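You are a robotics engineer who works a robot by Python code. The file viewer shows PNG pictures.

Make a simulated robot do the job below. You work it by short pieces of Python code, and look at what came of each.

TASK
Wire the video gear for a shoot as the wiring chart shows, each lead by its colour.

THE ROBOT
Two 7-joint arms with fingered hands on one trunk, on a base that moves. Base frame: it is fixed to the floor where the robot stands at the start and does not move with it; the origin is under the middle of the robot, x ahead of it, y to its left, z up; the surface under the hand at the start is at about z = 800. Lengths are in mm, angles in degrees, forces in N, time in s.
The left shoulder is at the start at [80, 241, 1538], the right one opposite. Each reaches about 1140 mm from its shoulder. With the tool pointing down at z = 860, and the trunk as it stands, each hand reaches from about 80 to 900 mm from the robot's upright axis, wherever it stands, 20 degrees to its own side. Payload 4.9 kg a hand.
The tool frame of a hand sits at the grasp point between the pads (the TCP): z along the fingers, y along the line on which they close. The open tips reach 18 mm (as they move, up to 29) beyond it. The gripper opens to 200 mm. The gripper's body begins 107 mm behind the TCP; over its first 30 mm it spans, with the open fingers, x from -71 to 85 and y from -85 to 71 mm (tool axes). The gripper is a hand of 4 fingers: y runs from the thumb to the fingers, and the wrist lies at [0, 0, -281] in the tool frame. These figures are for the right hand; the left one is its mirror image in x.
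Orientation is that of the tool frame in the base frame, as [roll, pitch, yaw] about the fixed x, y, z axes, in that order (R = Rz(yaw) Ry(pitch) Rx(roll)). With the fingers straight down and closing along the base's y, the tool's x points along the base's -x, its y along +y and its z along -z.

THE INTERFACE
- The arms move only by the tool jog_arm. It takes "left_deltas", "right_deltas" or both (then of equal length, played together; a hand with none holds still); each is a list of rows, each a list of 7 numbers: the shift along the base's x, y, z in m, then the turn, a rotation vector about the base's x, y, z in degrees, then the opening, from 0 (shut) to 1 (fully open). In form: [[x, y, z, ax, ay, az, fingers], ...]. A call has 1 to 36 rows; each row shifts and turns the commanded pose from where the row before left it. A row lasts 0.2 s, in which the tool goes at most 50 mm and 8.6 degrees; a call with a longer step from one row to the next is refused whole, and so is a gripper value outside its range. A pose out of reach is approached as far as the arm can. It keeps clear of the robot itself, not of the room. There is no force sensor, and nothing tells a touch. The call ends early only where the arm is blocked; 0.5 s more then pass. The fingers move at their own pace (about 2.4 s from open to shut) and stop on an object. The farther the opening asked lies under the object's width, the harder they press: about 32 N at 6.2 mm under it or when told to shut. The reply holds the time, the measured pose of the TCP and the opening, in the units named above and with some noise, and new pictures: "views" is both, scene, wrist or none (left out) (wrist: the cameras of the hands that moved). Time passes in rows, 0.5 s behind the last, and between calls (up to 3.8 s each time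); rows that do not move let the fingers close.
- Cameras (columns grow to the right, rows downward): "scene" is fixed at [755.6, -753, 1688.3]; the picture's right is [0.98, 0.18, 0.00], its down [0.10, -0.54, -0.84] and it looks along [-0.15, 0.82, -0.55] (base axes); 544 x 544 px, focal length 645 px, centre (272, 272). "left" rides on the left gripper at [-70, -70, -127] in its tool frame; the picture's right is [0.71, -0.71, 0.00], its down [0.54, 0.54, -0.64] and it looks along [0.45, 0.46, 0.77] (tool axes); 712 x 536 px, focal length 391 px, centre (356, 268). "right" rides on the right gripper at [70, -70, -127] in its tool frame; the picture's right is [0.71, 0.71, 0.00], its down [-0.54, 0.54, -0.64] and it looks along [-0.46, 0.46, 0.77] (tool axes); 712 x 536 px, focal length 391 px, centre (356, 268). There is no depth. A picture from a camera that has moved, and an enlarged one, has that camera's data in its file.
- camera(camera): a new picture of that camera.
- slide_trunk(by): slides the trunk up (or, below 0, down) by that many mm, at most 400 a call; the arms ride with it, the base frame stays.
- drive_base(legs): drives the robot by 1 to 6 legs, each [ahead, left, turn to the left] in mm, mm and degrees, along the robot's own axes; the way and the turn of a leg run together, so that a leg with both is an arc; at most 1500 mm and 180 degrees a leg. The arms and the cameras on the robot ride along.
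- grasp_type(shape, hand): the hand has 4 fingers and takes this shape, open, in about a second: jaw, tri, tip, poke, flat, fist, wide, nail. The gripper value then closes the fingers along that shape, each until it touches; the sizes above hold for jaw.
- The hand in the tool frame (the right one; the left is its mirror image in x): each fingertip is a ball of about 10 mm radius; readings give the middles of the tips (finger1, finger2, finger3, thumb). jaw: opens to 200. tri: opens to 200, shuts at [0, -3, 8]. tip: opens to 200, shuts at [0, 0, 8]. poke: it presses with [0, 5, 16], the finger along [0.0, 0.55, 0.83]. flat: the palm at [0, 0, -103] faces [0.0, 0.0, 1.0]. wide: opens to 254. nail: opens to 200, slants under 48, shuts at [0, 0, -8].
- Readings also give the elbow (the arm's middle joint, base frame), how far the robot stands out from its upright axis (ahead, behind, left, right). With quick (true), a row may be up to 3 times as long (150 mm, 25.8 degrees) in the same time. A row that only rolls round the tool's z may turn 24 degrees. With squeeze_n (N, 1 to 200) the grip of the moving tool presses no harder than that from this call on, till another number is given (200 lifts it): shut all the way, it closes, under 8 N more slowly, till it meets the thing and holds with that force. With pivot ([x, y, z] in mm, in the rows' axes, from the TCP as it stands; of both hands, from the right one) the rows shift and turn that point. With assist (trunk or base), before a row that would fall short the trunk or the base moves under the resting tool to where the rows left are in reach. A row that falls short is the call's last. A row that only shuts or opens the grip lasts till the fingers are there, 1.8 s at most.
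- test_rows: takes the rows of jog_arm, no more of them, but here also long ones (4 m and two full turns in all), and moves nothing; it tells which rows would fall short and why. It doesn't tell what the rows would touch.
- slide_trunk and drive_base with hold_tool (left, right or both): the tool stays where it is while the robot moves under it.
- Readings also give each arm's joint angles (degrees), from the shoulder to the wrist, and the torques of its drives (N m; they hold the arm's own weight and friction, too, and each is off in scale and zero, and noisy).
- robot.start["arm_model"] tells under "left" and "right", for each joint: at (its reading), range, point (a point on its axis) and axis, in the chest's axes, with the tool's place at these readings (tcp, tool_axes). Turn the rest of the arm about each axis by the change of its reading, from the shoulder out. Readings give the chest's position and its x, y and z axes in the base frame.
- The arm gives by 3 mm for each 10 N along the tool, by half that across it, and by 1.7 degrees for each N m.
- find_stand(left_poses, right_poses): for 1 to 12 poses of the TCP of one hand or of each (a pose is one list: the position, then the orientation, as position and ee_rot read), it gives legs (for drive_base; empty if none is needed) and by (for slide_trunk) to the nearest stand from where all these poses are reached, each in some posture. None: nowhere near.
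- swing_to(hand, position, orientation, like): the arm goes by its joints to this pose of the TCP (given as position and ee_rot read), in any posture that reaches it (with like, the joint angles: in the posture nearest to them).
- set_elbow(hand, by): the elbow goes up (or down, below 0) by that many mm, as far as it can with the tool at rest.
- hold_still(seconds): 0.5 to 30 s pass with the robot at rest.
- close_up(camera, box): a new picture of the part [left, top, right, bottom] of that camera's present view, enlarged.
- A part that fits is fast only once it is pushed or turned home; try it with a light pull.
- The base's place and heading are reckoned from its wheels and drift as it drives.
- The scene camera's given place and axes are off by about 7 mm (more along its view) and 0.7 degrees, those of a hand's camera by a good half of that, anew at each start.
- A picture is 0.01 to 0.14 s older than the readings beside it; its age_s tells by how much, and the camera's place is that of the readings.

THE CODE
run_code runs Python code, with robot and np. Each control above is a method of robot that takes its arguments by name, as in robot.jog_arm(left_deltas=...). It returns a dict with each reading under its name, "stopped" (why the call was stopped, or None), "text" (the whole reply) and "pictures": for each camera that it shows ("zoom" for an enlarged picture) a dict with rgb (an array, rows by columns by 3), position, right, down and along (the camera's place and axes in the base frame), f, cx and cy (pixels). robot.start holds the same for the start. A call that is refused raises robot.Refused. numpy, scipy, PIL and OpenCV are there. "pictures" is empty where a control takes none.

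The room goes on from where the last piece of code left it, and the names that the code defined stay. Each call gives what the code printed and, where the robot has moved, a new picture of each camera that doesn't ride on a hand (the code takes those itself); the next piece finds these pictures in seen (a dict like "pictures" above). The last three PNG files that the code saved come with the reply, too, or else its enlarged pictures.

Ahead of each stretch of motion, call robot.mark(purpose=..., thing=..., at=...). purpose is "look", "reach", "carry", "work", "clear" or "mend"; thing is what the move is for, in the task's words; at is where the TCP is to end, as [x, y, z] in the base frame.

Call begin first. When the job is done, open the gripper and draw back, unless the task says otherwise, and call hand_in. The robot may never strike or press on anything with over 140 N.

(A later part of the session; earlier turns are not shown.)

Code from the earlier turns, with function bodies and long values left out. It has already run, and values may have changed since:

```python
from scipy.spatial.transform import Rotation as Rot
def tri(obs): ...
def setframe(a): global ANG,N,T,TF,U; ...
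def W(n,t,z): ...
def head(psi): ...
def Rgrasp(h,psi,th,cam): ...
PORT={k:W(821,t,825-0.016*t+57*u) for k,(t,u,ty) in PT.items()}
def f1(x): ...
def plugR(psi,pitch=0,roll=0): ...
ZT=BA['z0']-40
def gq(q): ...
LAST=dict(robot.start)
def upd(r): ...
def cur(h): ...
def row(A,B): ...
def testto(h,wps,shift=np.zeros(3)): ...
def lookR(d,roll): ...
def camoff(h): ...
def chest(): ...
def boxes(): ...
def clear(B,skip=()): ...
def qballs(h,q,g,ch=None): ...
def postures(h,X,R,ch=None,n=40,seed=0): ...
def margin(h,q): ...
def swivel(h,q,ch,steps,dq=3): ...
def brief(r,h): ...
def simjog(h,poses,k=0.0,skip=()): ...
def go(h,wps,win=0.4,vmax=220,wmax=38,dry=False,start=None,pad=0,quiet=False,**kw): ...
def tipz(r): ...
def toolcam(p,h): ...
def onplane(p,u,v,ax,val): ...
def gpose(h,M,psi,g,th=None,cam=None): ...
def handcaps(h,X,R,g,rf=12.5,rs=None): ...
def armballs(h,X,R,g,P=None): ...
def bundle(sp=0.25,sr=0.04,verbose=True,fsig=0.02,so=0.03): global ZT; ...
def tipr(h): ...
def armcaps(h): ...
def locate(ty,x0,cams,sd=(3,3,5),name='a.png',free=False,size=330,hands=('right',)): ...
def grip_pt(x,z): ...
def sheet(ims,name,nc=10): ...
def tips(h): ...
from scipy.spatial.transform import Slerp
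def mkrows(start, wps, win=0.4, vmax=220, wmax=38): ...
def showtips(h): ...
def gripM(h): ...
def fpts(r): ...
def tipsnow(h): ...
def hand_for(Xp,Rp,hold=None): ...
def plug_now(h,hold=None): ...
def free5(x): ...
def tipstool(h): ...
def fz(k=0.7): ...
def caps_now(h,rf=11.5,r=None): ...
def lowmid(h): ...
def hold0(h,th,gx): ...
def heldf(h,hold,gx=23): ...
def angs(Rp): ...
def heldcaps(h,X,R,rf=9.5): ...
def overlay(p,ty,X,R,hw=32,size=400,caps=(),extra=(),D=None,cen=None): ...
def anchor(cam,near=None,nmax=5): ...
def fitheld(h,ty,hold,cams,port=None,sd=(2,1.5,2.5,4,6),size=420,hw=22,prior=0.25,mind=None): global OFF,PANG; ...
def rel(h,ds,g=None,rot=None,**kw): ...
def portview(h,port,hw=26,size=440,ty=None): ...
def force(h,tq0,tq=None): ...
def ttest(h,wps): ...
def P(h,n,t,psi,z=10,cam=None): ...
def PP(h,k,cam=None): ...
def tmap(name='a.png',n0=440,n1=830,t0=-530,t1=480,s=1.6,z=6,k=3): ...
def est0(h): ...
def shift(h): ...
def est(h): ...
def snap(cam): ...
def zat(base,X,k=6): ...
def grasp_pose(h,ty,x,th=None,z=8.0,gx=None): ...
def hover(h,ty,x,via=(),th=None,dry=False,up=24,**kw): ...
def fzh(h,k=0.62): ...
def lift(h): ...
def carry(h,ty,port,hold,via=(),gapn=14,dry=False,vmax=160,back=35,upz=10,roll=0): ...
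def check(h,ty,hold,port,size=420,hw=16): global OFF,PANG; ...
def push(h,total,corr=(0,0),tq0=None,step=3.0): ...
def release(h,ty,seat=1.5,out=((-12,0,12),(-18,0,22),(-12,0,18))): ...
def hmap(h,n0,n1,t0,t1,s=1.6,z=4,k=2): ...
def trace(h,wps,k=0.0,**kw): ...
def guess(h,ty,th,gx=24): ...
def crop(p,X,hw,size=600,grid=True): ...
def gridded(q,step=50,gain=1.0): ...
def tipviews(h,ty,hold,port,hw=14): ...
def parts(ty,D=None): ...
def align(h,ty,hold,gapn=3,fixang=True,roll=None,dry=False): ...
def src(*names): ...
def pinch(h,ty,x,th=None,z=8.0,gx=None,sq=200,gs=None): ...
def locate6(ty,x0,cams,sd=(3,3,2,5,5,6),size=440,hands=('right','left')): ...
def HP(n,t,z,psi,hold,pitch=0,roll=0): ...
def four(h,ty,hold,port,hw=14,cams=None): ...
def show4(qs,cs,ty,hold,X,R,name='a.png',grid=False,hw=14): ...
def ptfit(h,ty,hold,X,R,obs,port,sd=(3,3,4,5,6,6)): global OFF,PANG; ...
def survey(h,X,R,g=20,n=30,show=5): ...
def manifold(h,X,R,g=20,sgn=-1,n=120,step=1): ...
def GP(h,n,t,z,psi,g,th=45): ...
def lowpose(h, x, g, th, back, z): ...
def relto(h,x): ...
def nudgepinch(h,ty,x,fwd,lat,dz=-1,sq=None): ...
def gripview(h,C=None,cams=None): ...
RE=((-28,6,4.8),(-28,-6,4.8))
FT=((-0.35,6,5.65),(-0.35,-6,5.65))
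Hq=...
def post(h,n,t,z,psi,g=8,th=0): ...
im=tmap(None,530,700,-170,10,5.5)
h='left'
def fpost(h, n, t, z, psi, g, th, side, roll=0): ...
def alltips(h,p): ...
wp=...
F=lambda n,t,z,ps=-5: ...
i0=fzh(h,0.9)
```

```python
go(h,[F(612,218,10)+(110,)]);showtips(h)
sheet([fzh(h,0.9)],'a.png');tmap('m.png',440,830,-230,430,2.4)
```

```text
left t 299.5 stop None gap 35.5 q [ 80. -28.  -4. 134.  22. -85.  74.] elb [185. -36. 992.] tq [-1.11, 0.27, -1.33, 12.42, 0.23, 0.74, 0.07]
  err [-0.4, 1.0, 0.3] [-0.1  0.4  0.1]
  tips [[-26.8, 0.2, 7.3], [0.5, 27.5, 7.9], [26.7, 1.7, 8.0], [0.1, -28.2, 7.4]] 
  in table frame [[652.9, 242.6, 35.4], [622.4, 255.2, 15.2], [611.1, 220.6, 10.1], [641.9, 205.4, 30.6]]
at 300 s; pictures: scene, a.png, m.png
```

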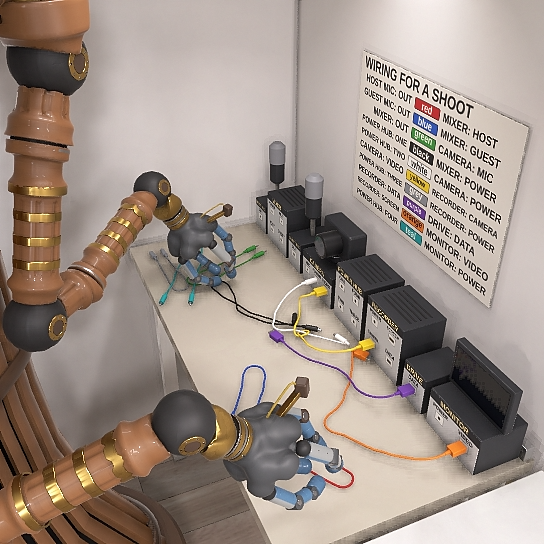

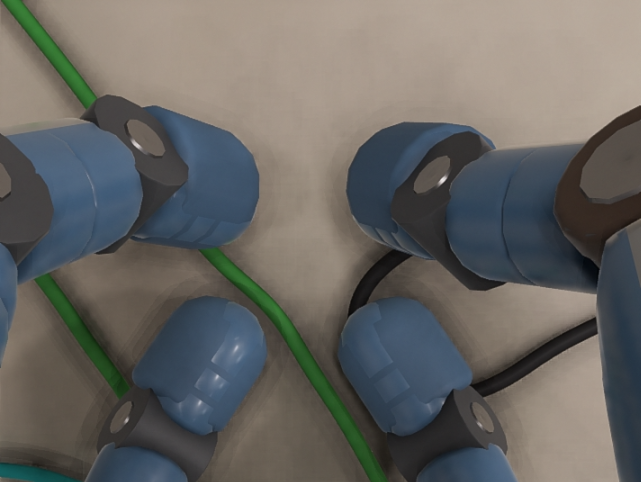

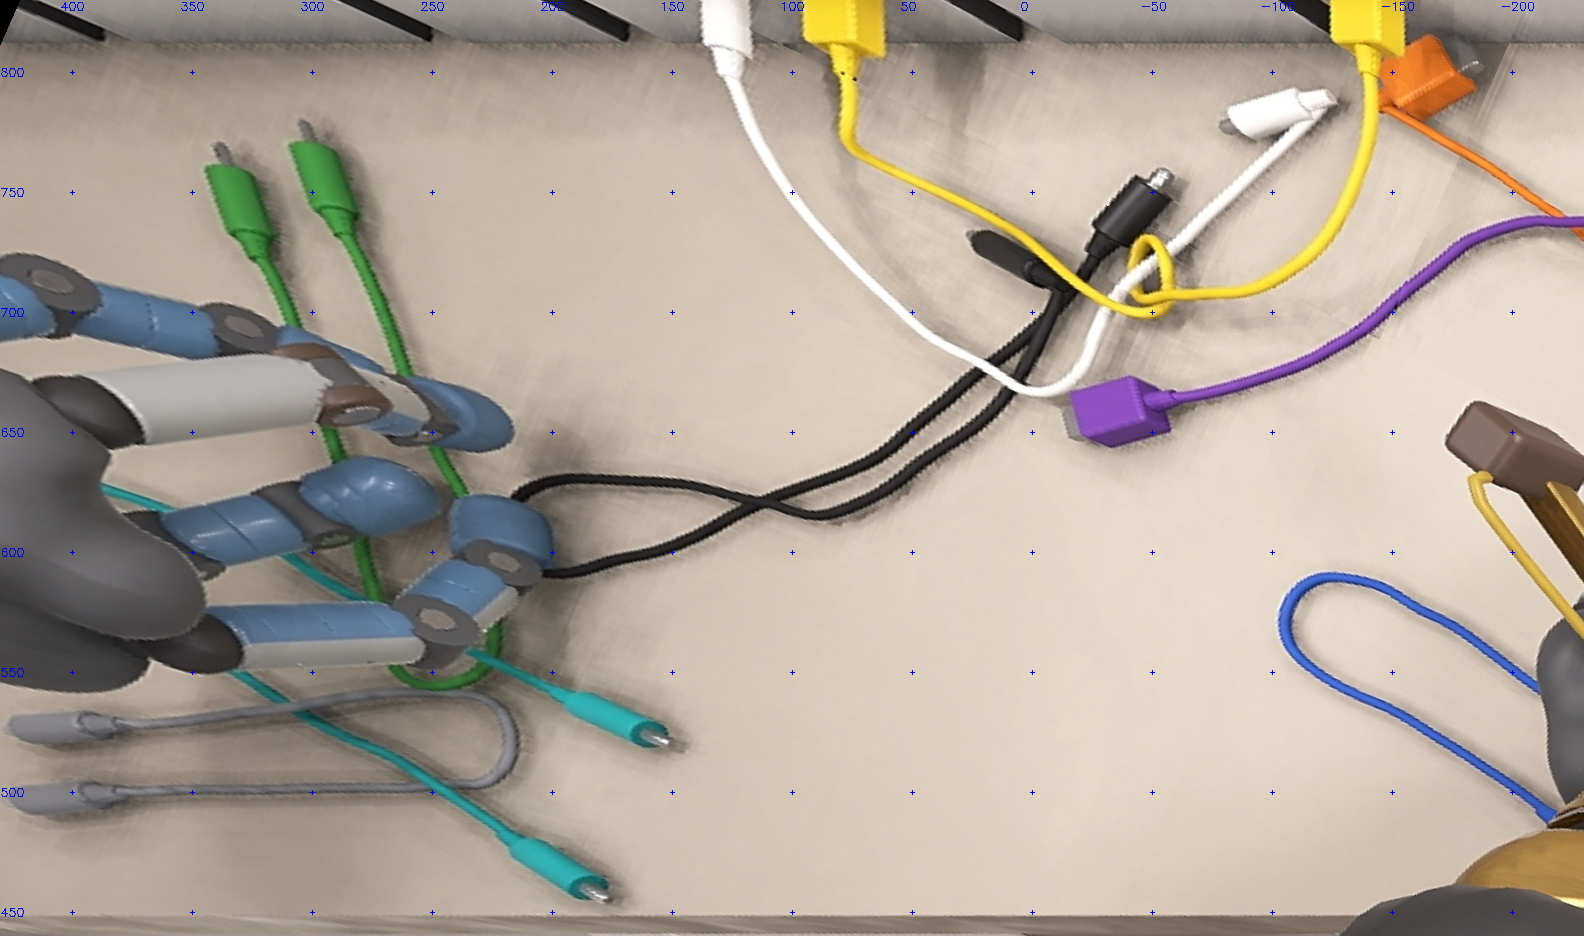

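```python
go(h,[F(622,290,10)+(100,),F(622,284,14)+(60,),F(622,280,70)+(120,)],win=0.2)
tmap('m.png',440,830,-230,430,2.4)
```

```text
left t 302.3 stop None gap 35.2 q [ 80. -18.   1. 136.  25. -97.  75.] elb [235.  19. 969.] tq [-1.56, 5.28, -2.16, 13.86, 0.94, 1.14, 0.12]
  err [0.0, -1.3, -0.0] [0.3 0.2 0. ]
at 302 s; pictures: scene, m.png
```

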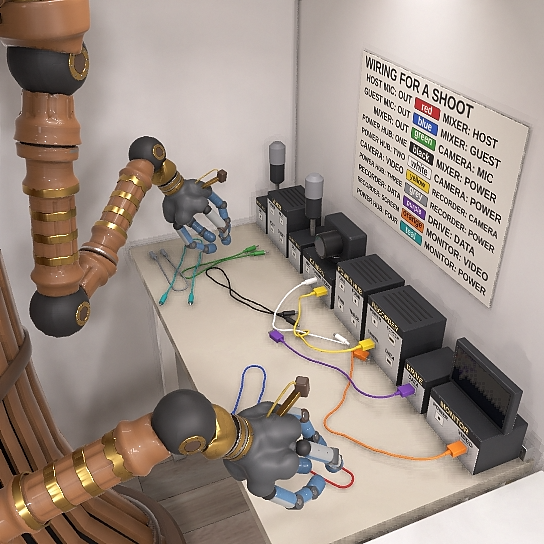

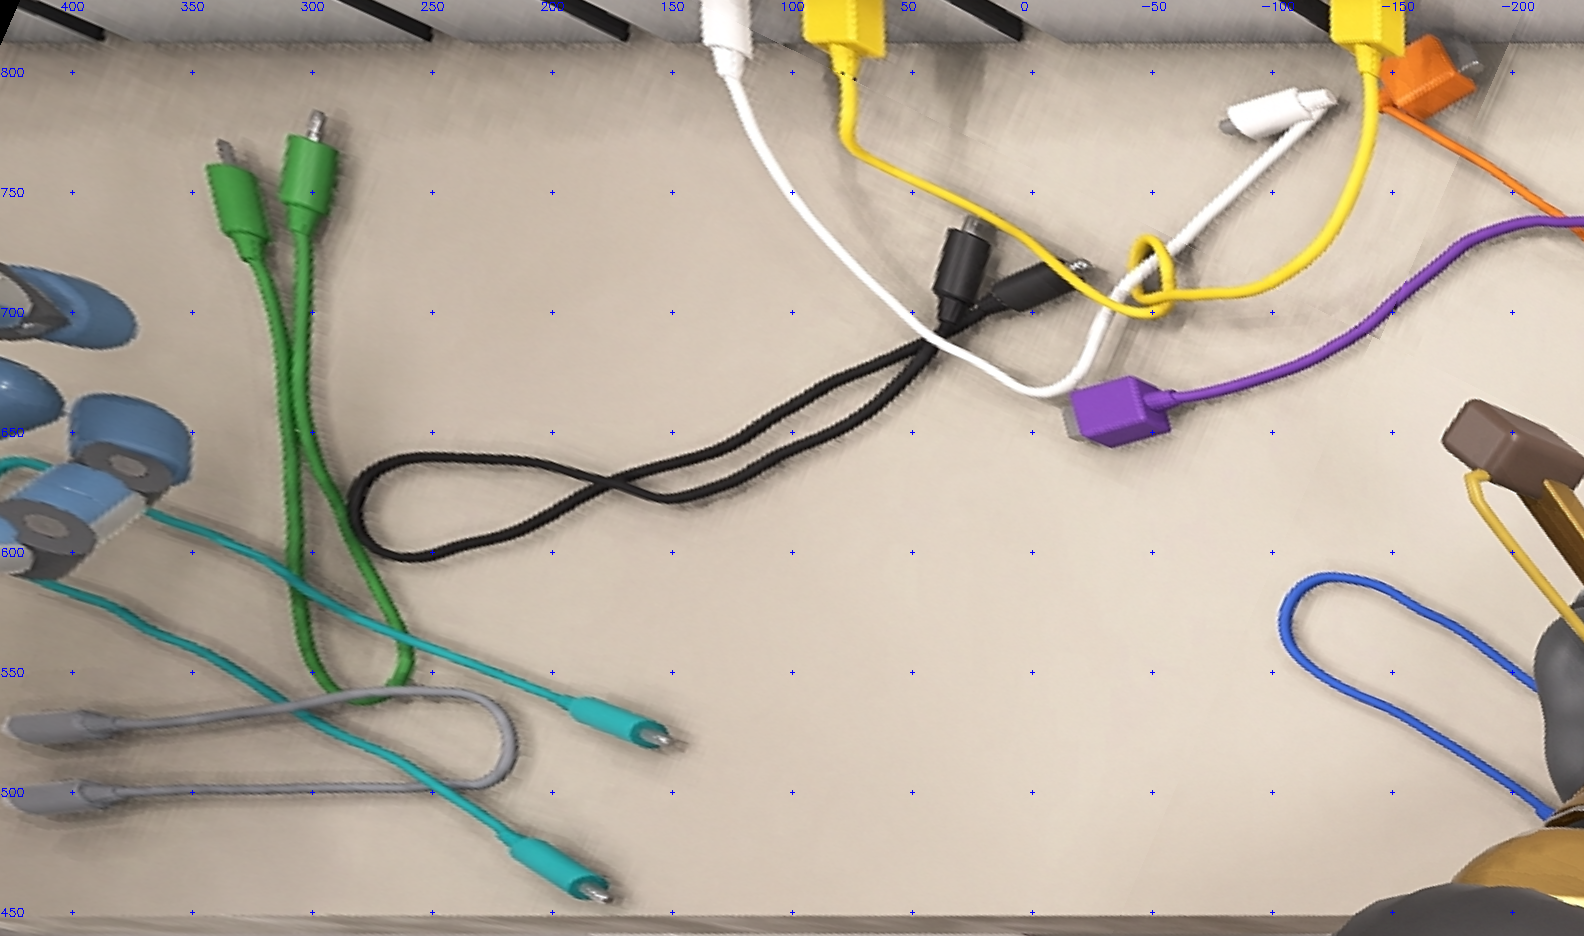

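```python
h='right'
xp2,i2=locate('u',(655,-22,100),['scene'],name=None,hands=())
A_=lowpose(h,xp2,42,44,45,45)
wp=[GP(h,600,-300,100,45,42),GP(h,660,-140,80,90,42,44),A_+(120,)]
trace(h,wp)
if 'every row' in ttest(h,wp)[0]:
    robot.mark(purpose='reach',thing='purple lead, second plug',at=[float(v) for v in lowpose(h,xp2,42,44,25,10)[0]])
    go(h,wp)
    xp2,ims=locate('u',xp2,['right'],name=None,hands=('right',),size=450);sheet(ims+[fzh(h,0.9)]+i2,'a.png')
    tmap('m.png',440,830,-520,130,2.2)
```

```text
plug [654.8, -23.6, 105.1] 0.72
17 rows; q [ -62.   38.   42.   65.   18. -110.   30.] err 0 elbow t [-416, -413, -382, -291, -239, -218, -206, -200, -195] clear (65, 'palm', 'rec/hub')
   ['every row is in reach']
right t 306.1 stop None gap 41.9 q [ -61.   36.   39.   68.   22. -111.   33.] elb [ 302. -205. 1063.] tq [0.15, 33.88, -2.99, 16.43, 1.89, -0.1, 0.03]
  err [0.7, -0.1, 1.8] [-0.3 -0.  -0.2]
plug [655.0, -24.1, 105.4] 0.75
at 306 s; pictures: scene, a.png, m.png
```

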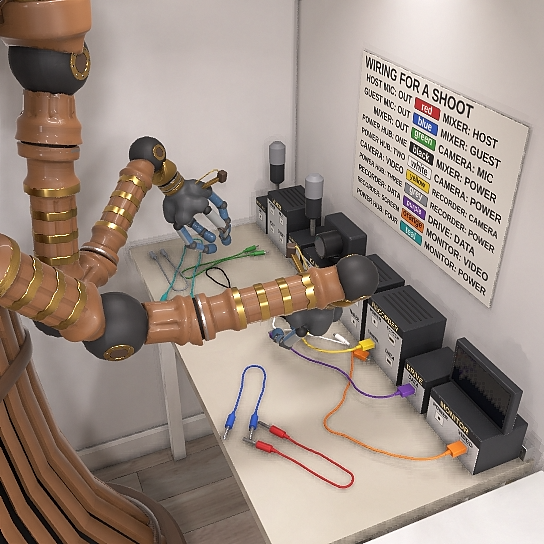

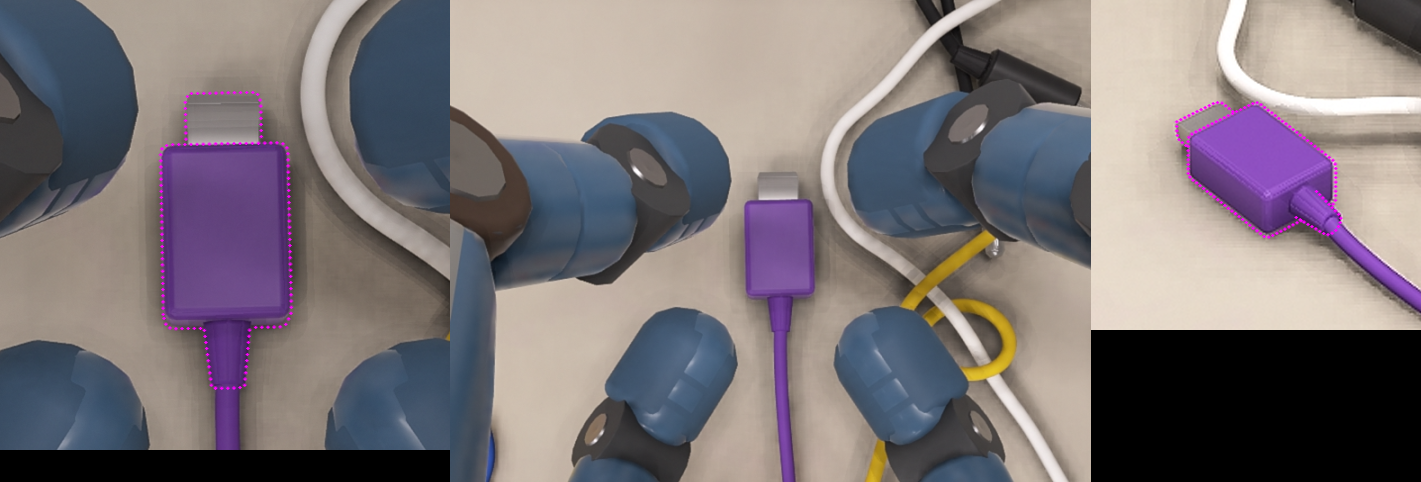

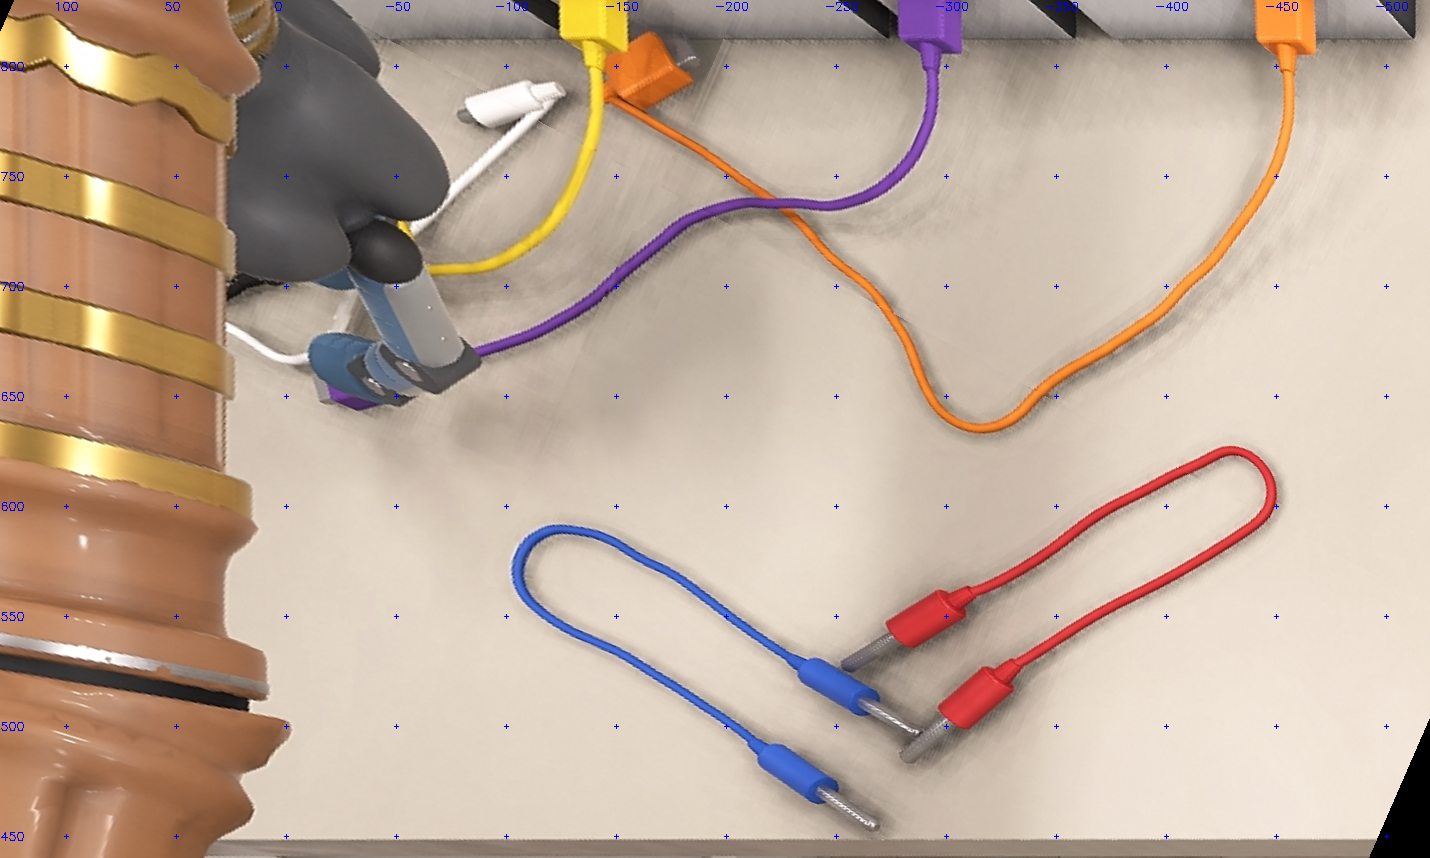

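```python
A_=lowpose(h,xp2,42,44,38,10.3);B_=lowpose(h,xp2,42,44,26,9.8)
go(h,[A_+(50,),B_+(30,)],win=0.2)
xq,ims=locate('u',xp2,['right'],name=None,hands=('right',),size=450);print(relto(h,xq))
sheet(ims+[fzh(h,0.9),zat(snap('scene'),W(670,-45,ZT),6)['rgb']],'a.png')
```

```text
right t 307.9 stop None gap 41.7 q [ -62.   34.   38.   64.   22. -106.   31.] elb [ 292. -204. 1058.] tq [-0.92, 32.28, -2.99, 15.23, 1.89, -0.28, 0.02]
  err [-0.1, -0.9, 1.2] [ 0.1 -0.  -0.2]
plug [654.7, -24.2, 105.5] 0.79
[[-25.8, -21.3, 11.6], [-26.8, 22.7, 11.8]]
at 308 s; pictures: scene, a.png
```

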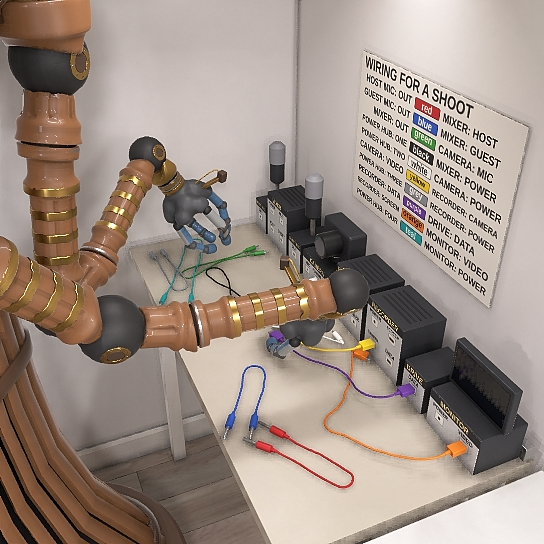

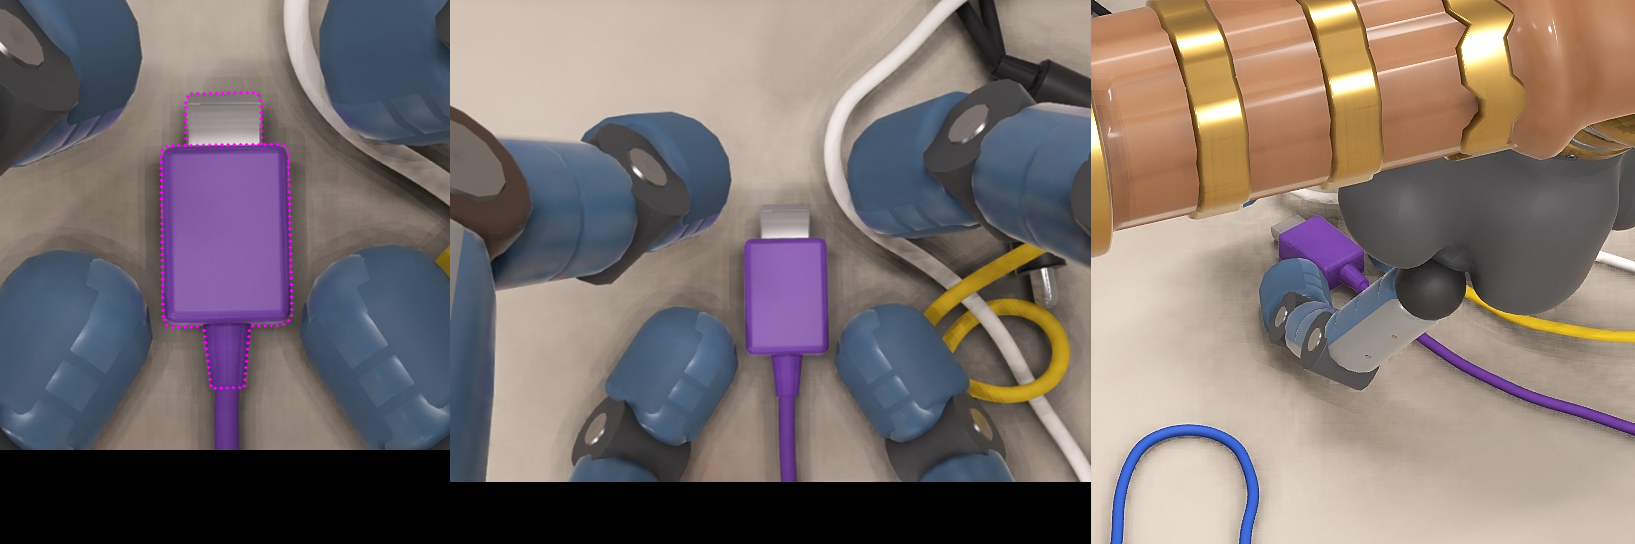

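```python
nudgepinch(h,'u',xq,1.8,-0.4,-1.6)
sheet([zat(snap(h),est(h)[0]+est(h)[1]@lowmid(h),3)['rgb']],'a.png')
```

```text
right t 309.0 stop None gap 23.3 tq [0.76, 34.92, -3.18, 15.74, 2.07, -0.24, -0.03] 
  tips [[8.4, 0.6, 0.6], [6.9, 17.5, 5.8], [-15.6, -6.7, 5.3], [0.5, -11.3, 2.4]]
[[-16.0, -18.6, 18.0], [-15.3, 14.4, 19.1]]
at 309 s; pictures: scene, a.png
```

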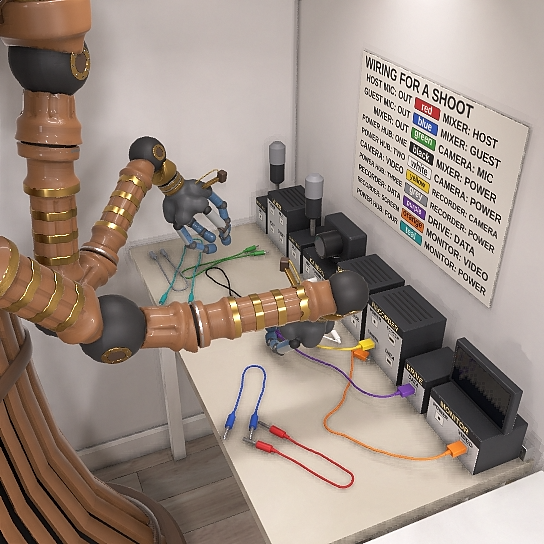

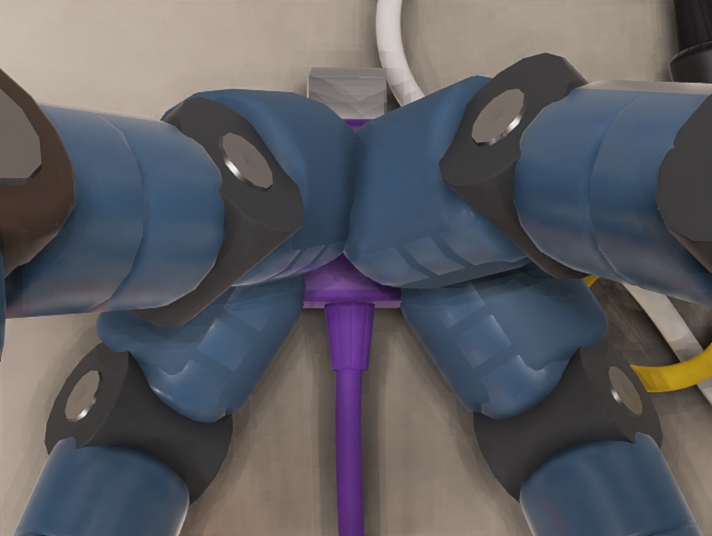

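```python
def mirror(H): M=np.diag([-1,1,1.]);return (M@H[0],M@H[1]@np.diag([1,-1,1.]))
Hr=mirror(Hq);Hr=(Hr[0],Hr[1]@Rot.from_euler('ZYX',[0,3,0],degrees=True).as_matrix())
X,R=est(h);print(f1((X+R@Hr[0])@TF-[0,0,ZT]),angs(R@Hr[1]))
Xt,Rt=hand_for(PORT['rec_data']-N*26,plugR(0),Hr)
wp=[(X+U*25-N*8,R,18,50),HP(625,-55,58,92,Hr,-5)+(18,),HP(630,-130,60,55,Hr,-3)+(18,),HP(690,-205,58,18,Hr)+(18,)]
trace(h,wp+[(Xt,Rt,18)],vmax=130)
robot.mark(purpose='carry',thing='purple lead, second plug',at=[float(v) for v in Xt])
r=go(h,wp,vmax=130);print(r['right_fingertips'])
sheet([snap('right')['rgb'],zat(snap('scene'),W(700,-250,ZT+20),4)['rgb']],'a.png')
```

```text
[654.1, -17.4, 13.3] [105.8, -6.5, 4.8]
21 rows; q [-86.  13.  51.  94. -15. -52. 134.] err 0 elbow t [-202, -200, -199, -214, -238, -279, -317, -332, -322, -277, -234] clear (25, 'finger', 'row')
   ['every row is in reach']
right t 312.7 stop None gap 23.2 q [-87.  -5.  44. 111.   7. -57. 125.] elb [  53. -333.  959.] tq [0.01, 10.33, 0.7, 20.65, 0.21, 1.24, 0.01]
  err [-2.4, 1.4, -1.7] [0.2 0.3 0.3]
[[8.4, 0.6, 0.6], [6.9, 17.5, 5.8], [-15.6, -6.7, 5.3], [0.5, -11.3, 2.4]]
at 313 s; pictures: scene, a.png
```

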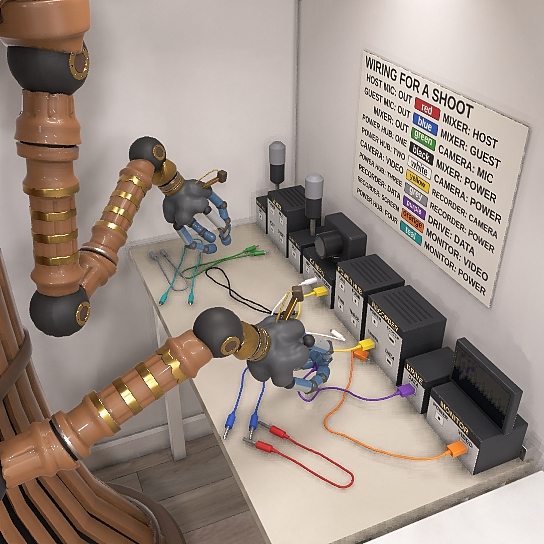

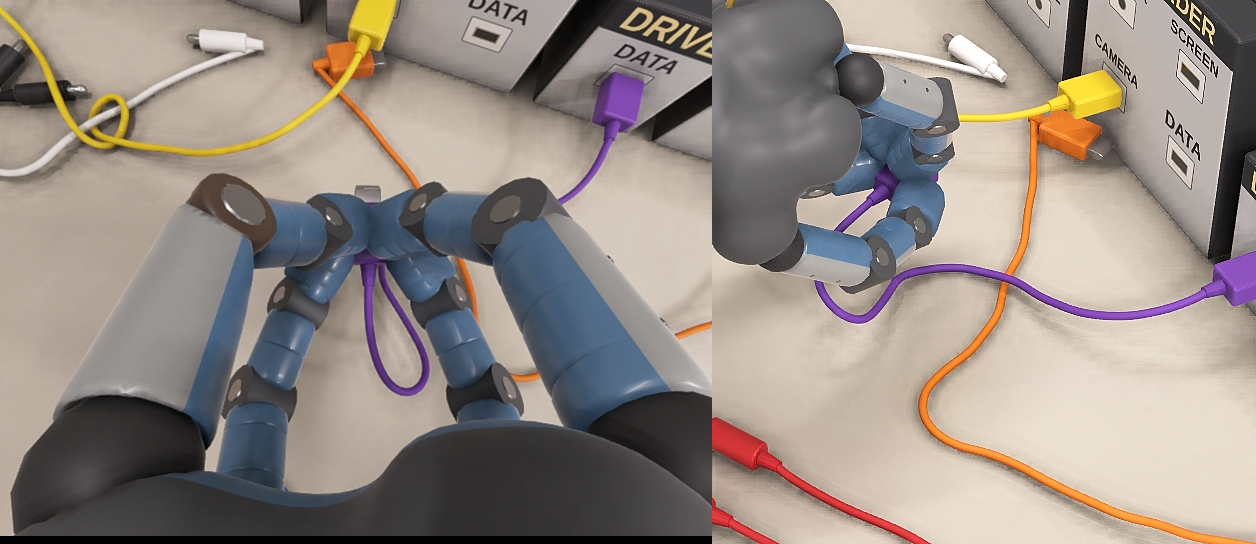

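```python
r=go(h,[(Xt-N*30+U*8,Rt,18),(Xt,Rt,18,70)],vmax=130);print(r['right_fingertips'])
qs,cs,Xh,Rh=four(h,'u',Hr,'rec_data');show4(qs,cs,'u',Hr,Xh,Rh,grid=True);sheet([fzh(h,0.9),zat(snap('scene'),W(740,-250,ZT+20),4)['rgb']],'b.png')
```

```text
right t 314.6 stop None gap 23.2 q [-82.  12.  44.  95. -16. -52. 138.] elb [ 135. -242.  977.] tq [1.07, 20.84, -1.82, 20.86, -0.14, 1.27, 0.02]
  err [0.7, -0.6, -0.0] [-0.3 -0.2 -0.3]
[[8.4, 0.6, 0.6], [6.9, 17.5, 5.8], [-15.6, -6.7, 5.3], [0.5, -11.3, 2.4]]
at 315 s; pictures: scene, a.png, b.png
```

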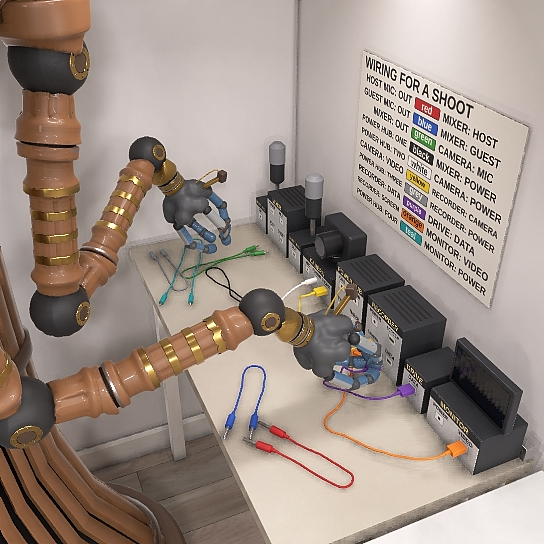

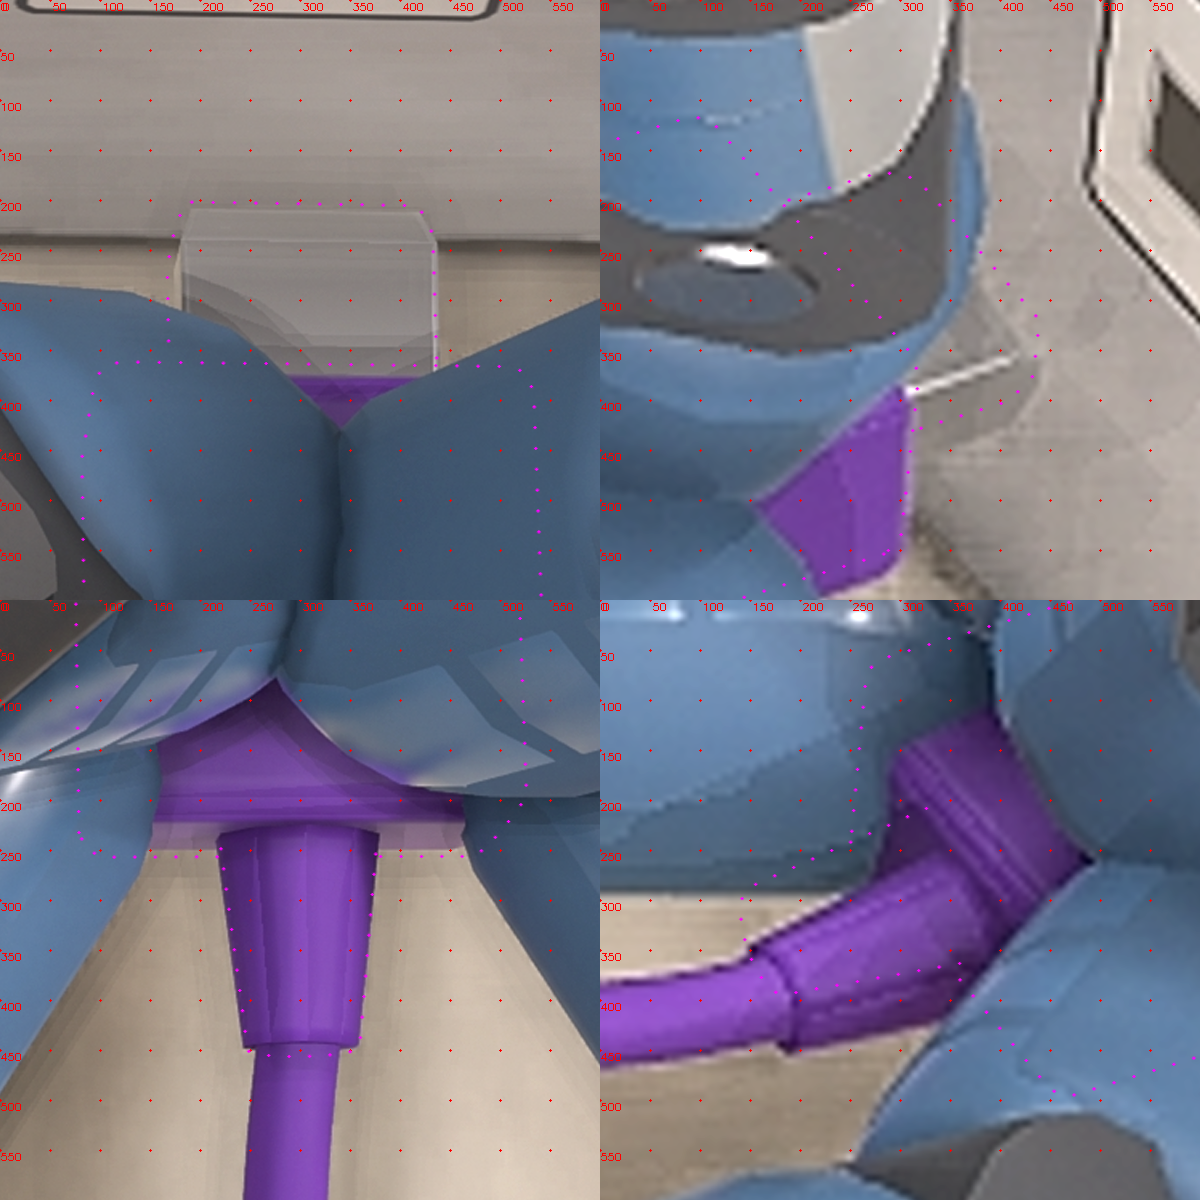

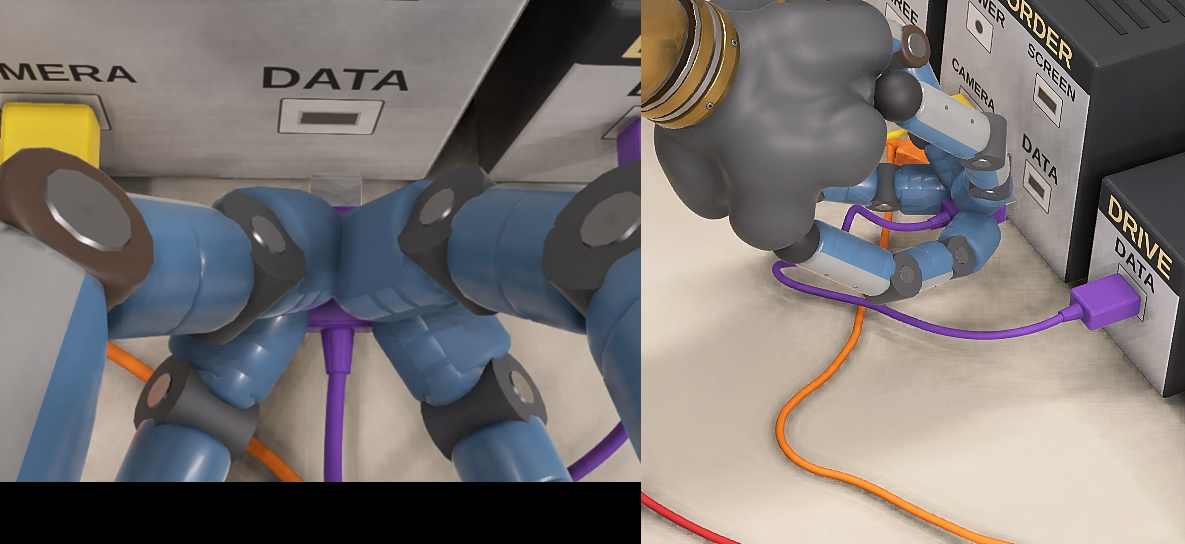

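```python
RT=((-27.6,9,5.6),(-27.6,-9,5.6))
obs=[(qs[0],(7.4,5.9,2.15),(181,240),3),(qs[0],(7.4,-5.9,2.15),(437,242),3),(qs[0],(9,5.45,1.7),(191,210),3),(qs[0],(9,-5.45,1.7),(420,212),3),(qs[0],FT,(300,378),4),(qs[0],FT,(410,378),4),
(qs[1],(7.4,-5.9,2.15),(412,357),4),(qs[1],((0,-5.9,2.15),(7.4,-5.9,2.15)),(312,392),4),(qs[1],(-0.4,-9.6,-5.6),(297,566),6),(qs[1],(7.4,-5.9,-2.15),(412,422),7),
(qs[2],(-37.6,0,0),(301,444),4),(qs[2],RE,(160,221),4),(qs[2],RE,(455,222),4),(qs[3],(-37.6,0,0),(170,400),5),(qs[3],RT,(305,165),5),(qs[3],RT,(430,310),5)]
Hr2=ptfit(h,'u',Hr,Xh,Rh,obs,'rec_data',sd=(4,4,4,10,15,6))
align(h,'u',Hr2,4)
ims=check(h,'u',Hr2,'rec_data',size=520,hw=13);sheet(ims,'a.png');TQ0=LAST[h+'_joint torques']
X,R=est(h);print('face',f1((X+R@Hr2[0])@TF));showtips(h);brief(LAST,h)
```

```text
x [0.3, -0.3, -2.7, -0.1, 2.5, 0.1] res [0.2, -0.3, -1.3, 0.4, -0.4, -0.2, 0.5, 0.5, -0.0, -0.4, 1.9, -0.8, 0.3, 1.7, 1.9, 0.4, 0.1, -0.2, 0.1, -1.7, -1.5, 1.9, -1.2, 0.7, -0.3] sd [0.1, 0.1, 0.2, 0.3, 0.4, 1.6] 
tip-port [-14.2, -1.0, -0.5] [-0.4, 2.7, -0.1]
check [1.8, -0.4, -0.1] 2 tip-port [-3.1, -0.3, 0.9] [0.0, 0.1, 0.0]
face [800.6, -238.1, 840.7]
  tips [[8.4, 0.6, 0.6], [6.9, 17.5, 5.8], [-15.7, -8.3, 4.0], [0.5, -11.3, 2.4]] 
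  in table frame [[782.3, -242.9, 59.4], [777.4, -254.8, 47.2], [777.7, -220.5, 47.1], [785.5, -228.9, 59.1]]
right t 316.2 stop None gap 23.1 q [-81.  15.  46.  93. -15. -55. 133.] elb [ 157. -221.  986.] tq [-0.01, 22.3, -2.5, 19.95, -0.2, 1.22, 0.05]
at 316 s; pictures: scene, a.png
```

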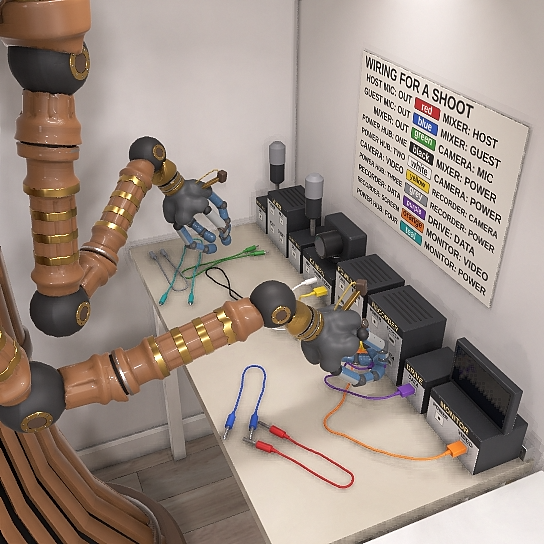

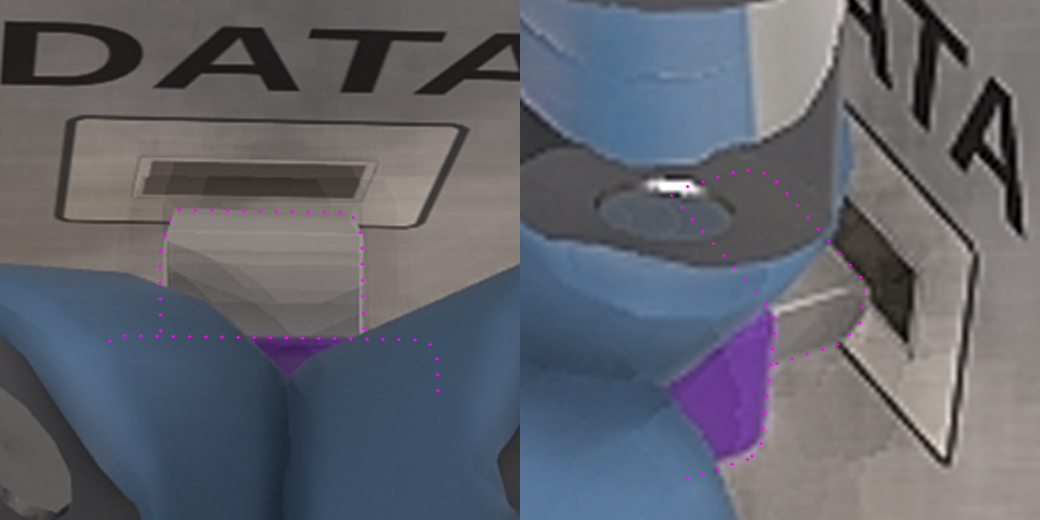

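```python
robot.mark(purpose='work',thing='purple lead into recorder data socket',at=[float(v) for v in X+N*18])
F=push(h,18.5,(0.3,-0.7))
sheet(portview(h,'rec_data',hw=22,size=520),'a.png');X,R=est(h);print('face',f1((X+R@Hr2[0])@TF))
```

```text
right t 318.1 stop None gap 23.2 tq [2.3, 26.52, -2.98, 20.1, -0.12, 2.31, 0.09] 
  tips [[8.4, 0.6, 0.6], [7.8, 15.7, 5.5], [-15.8, -6.6, 4.8], [-0.6, -11.6, 2.1]]
  force [7.0, -0.4, -1.0]
face [814.2, -236.6, 838.9]
at 318 s; pictures: scene, a.png
```

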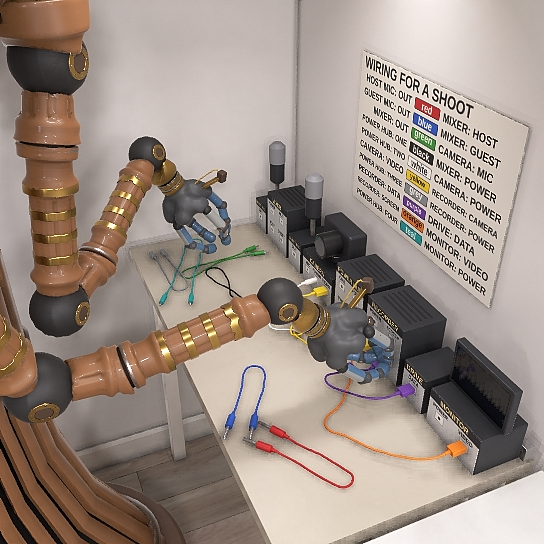

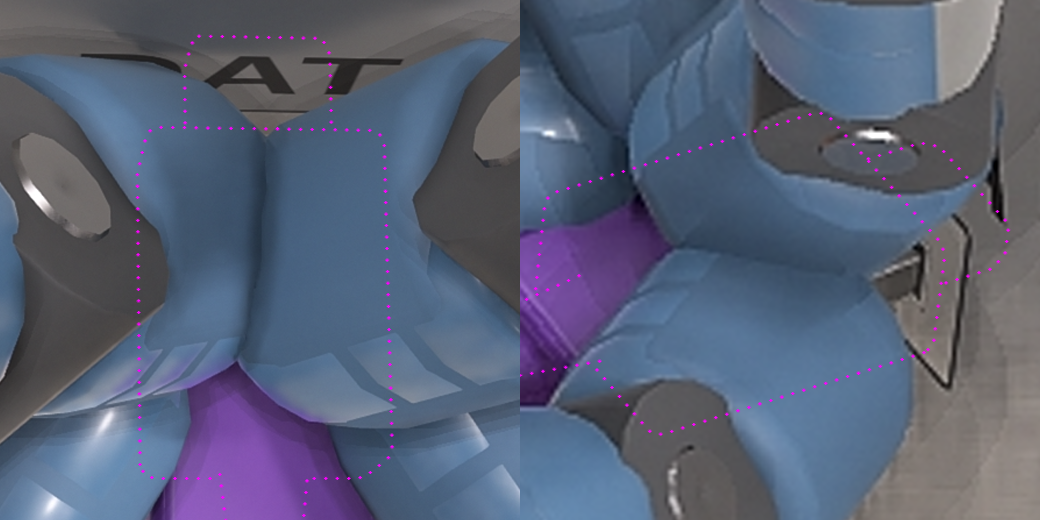

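```python
C=PORT['rec_data']-N*20
p=zat(snap('scene'),C,6);p2=zat(snap('right'),C-N*8,3)
sheet([np.clip(crop(p,C,30,800)['rgb']*1.2,0,255),p2['rgb']],'a.png');showtips(h)
```

```text
tips [[8.4, 0.6, 0.6], [7.8, 15.7, 5.5], [-15.8, -6.6, 4.8], [-0.6, -11.6, 2.1]] 
  in table frame [[795.9, -241.4, 57.7], [792.1, -252.6, 47.2], [791.0, -220.3, 44.1], [798.6, -226.4, 57.1]]
at 318 s; pictures: a.png
```

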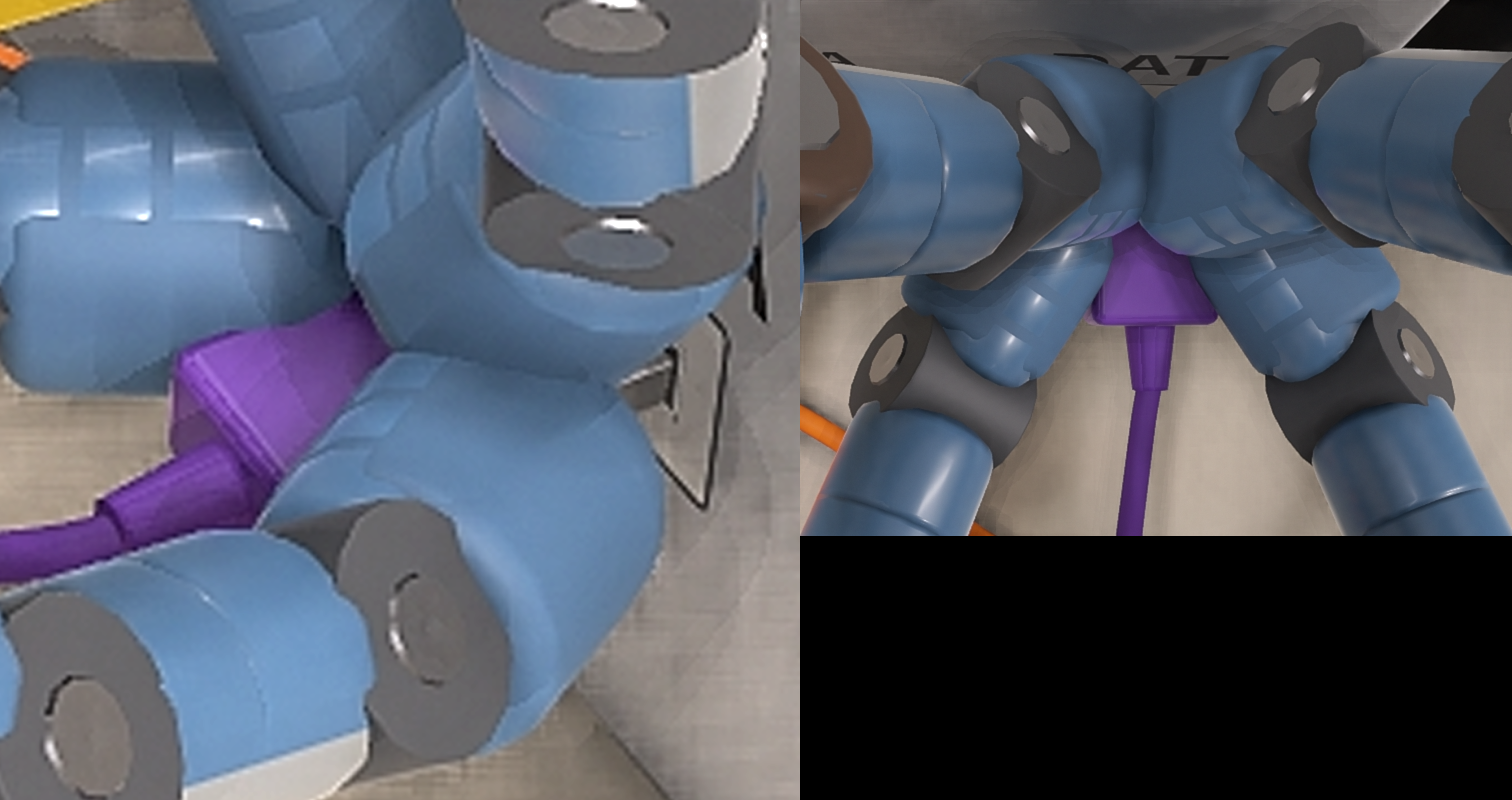

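```python
s_,ks=anchor(h,'rec_data');p2['position']=p2['position']+s_;q=crop(p,C,30,800)
Y,er=tri([(q,108,523),(p2,350,390)]);d=(Y-PORT['rec_data'])@TF;print(f1(d),er,ks)
L=46.6;print('pitch',np.degrees(np.arcsin(-d[2]/np.linalg.norm(d))),'depth',L-np.linalg.norm(d))
```

```text
[-44.5, 0.4, -3.8] [0.1, 0.1] ['rec_screen', 'rec_power']
pitch 4.879164882282074 depth 1.903421446969233
at 318 s; pictures: 1921_zoom.png, 1922_zoom.png, 1923_zoom.png
```

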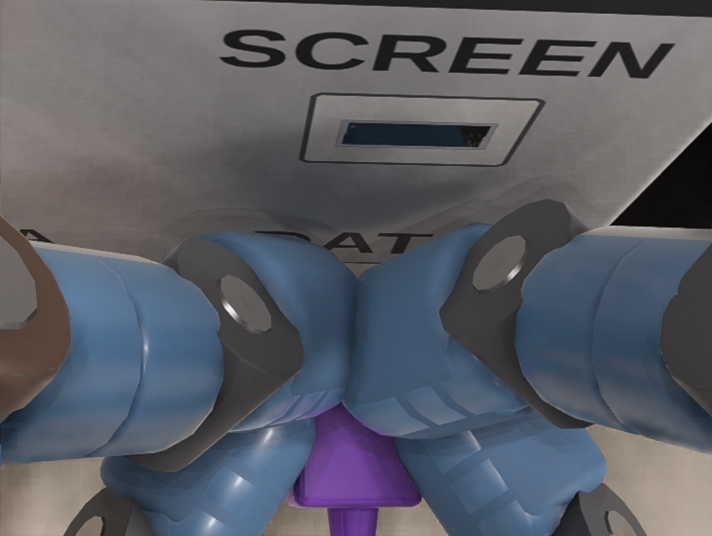

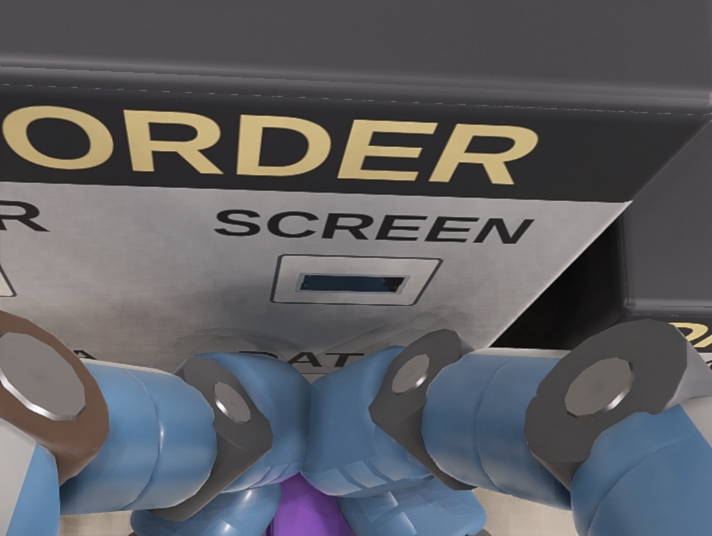

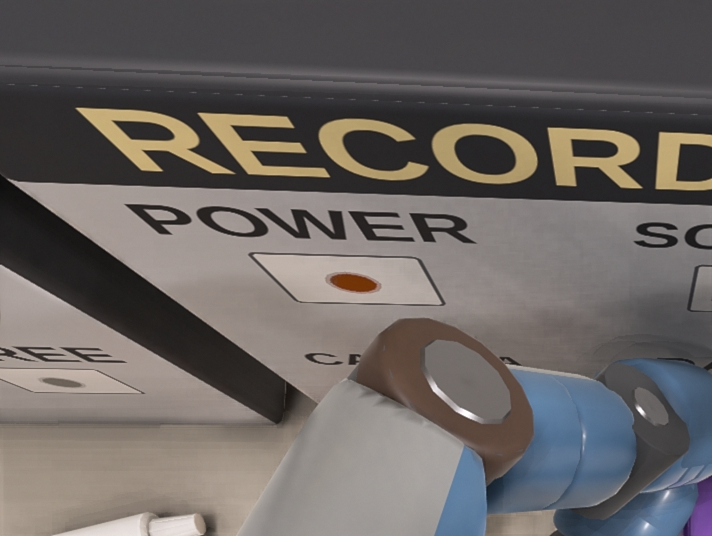

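```python
X,R=est(h);Xp=PORT['rec_data']-N*7-U*0.6;Hs=(R.T@(Xp-X),R.T@plugR(0,5))
Xs,Rs=hand_for(W(688,-172,ZT+22),plugR(22,0),Hs)
robot.mark(purpose='mend',thing='purple lead, second plug',at=[float(v) for v in Xs-U*15])
r=go(h,[(X-N*16,R,18,30),(X-N*60+T*15,Slerp([0,1],Rot.from_matrix([R,Rs]))(0.3).as_matrix(),18,100),(Xs,Rs,18,100)],win=0.3);print(r['right_fingertips'])
sheet([snap('right')['rgb'],zat(snap('scene'),W(670,-190,ZT+15),5)['rgb']],'a.png')
```

```text
right t 321.2 stop None gap 23.1 q [-83.   2.  41. 105.   5. -64. 118.] elb [  87. -292.  962.] tq [1.2, 15.13, -0.19, 20.39, 0.58, 1.05, -0.01]
  err [4.7, 0.0, 0.4] [ 0.3 -0.3  0.1]
[[8.4, 0.6, 0.6], [7.8, 15.7, 5.5], [-15.1, -6.8, 3.5], [-0.6, -11.6, 2.1]]
at 321 s; pictures: scene, a.png
```

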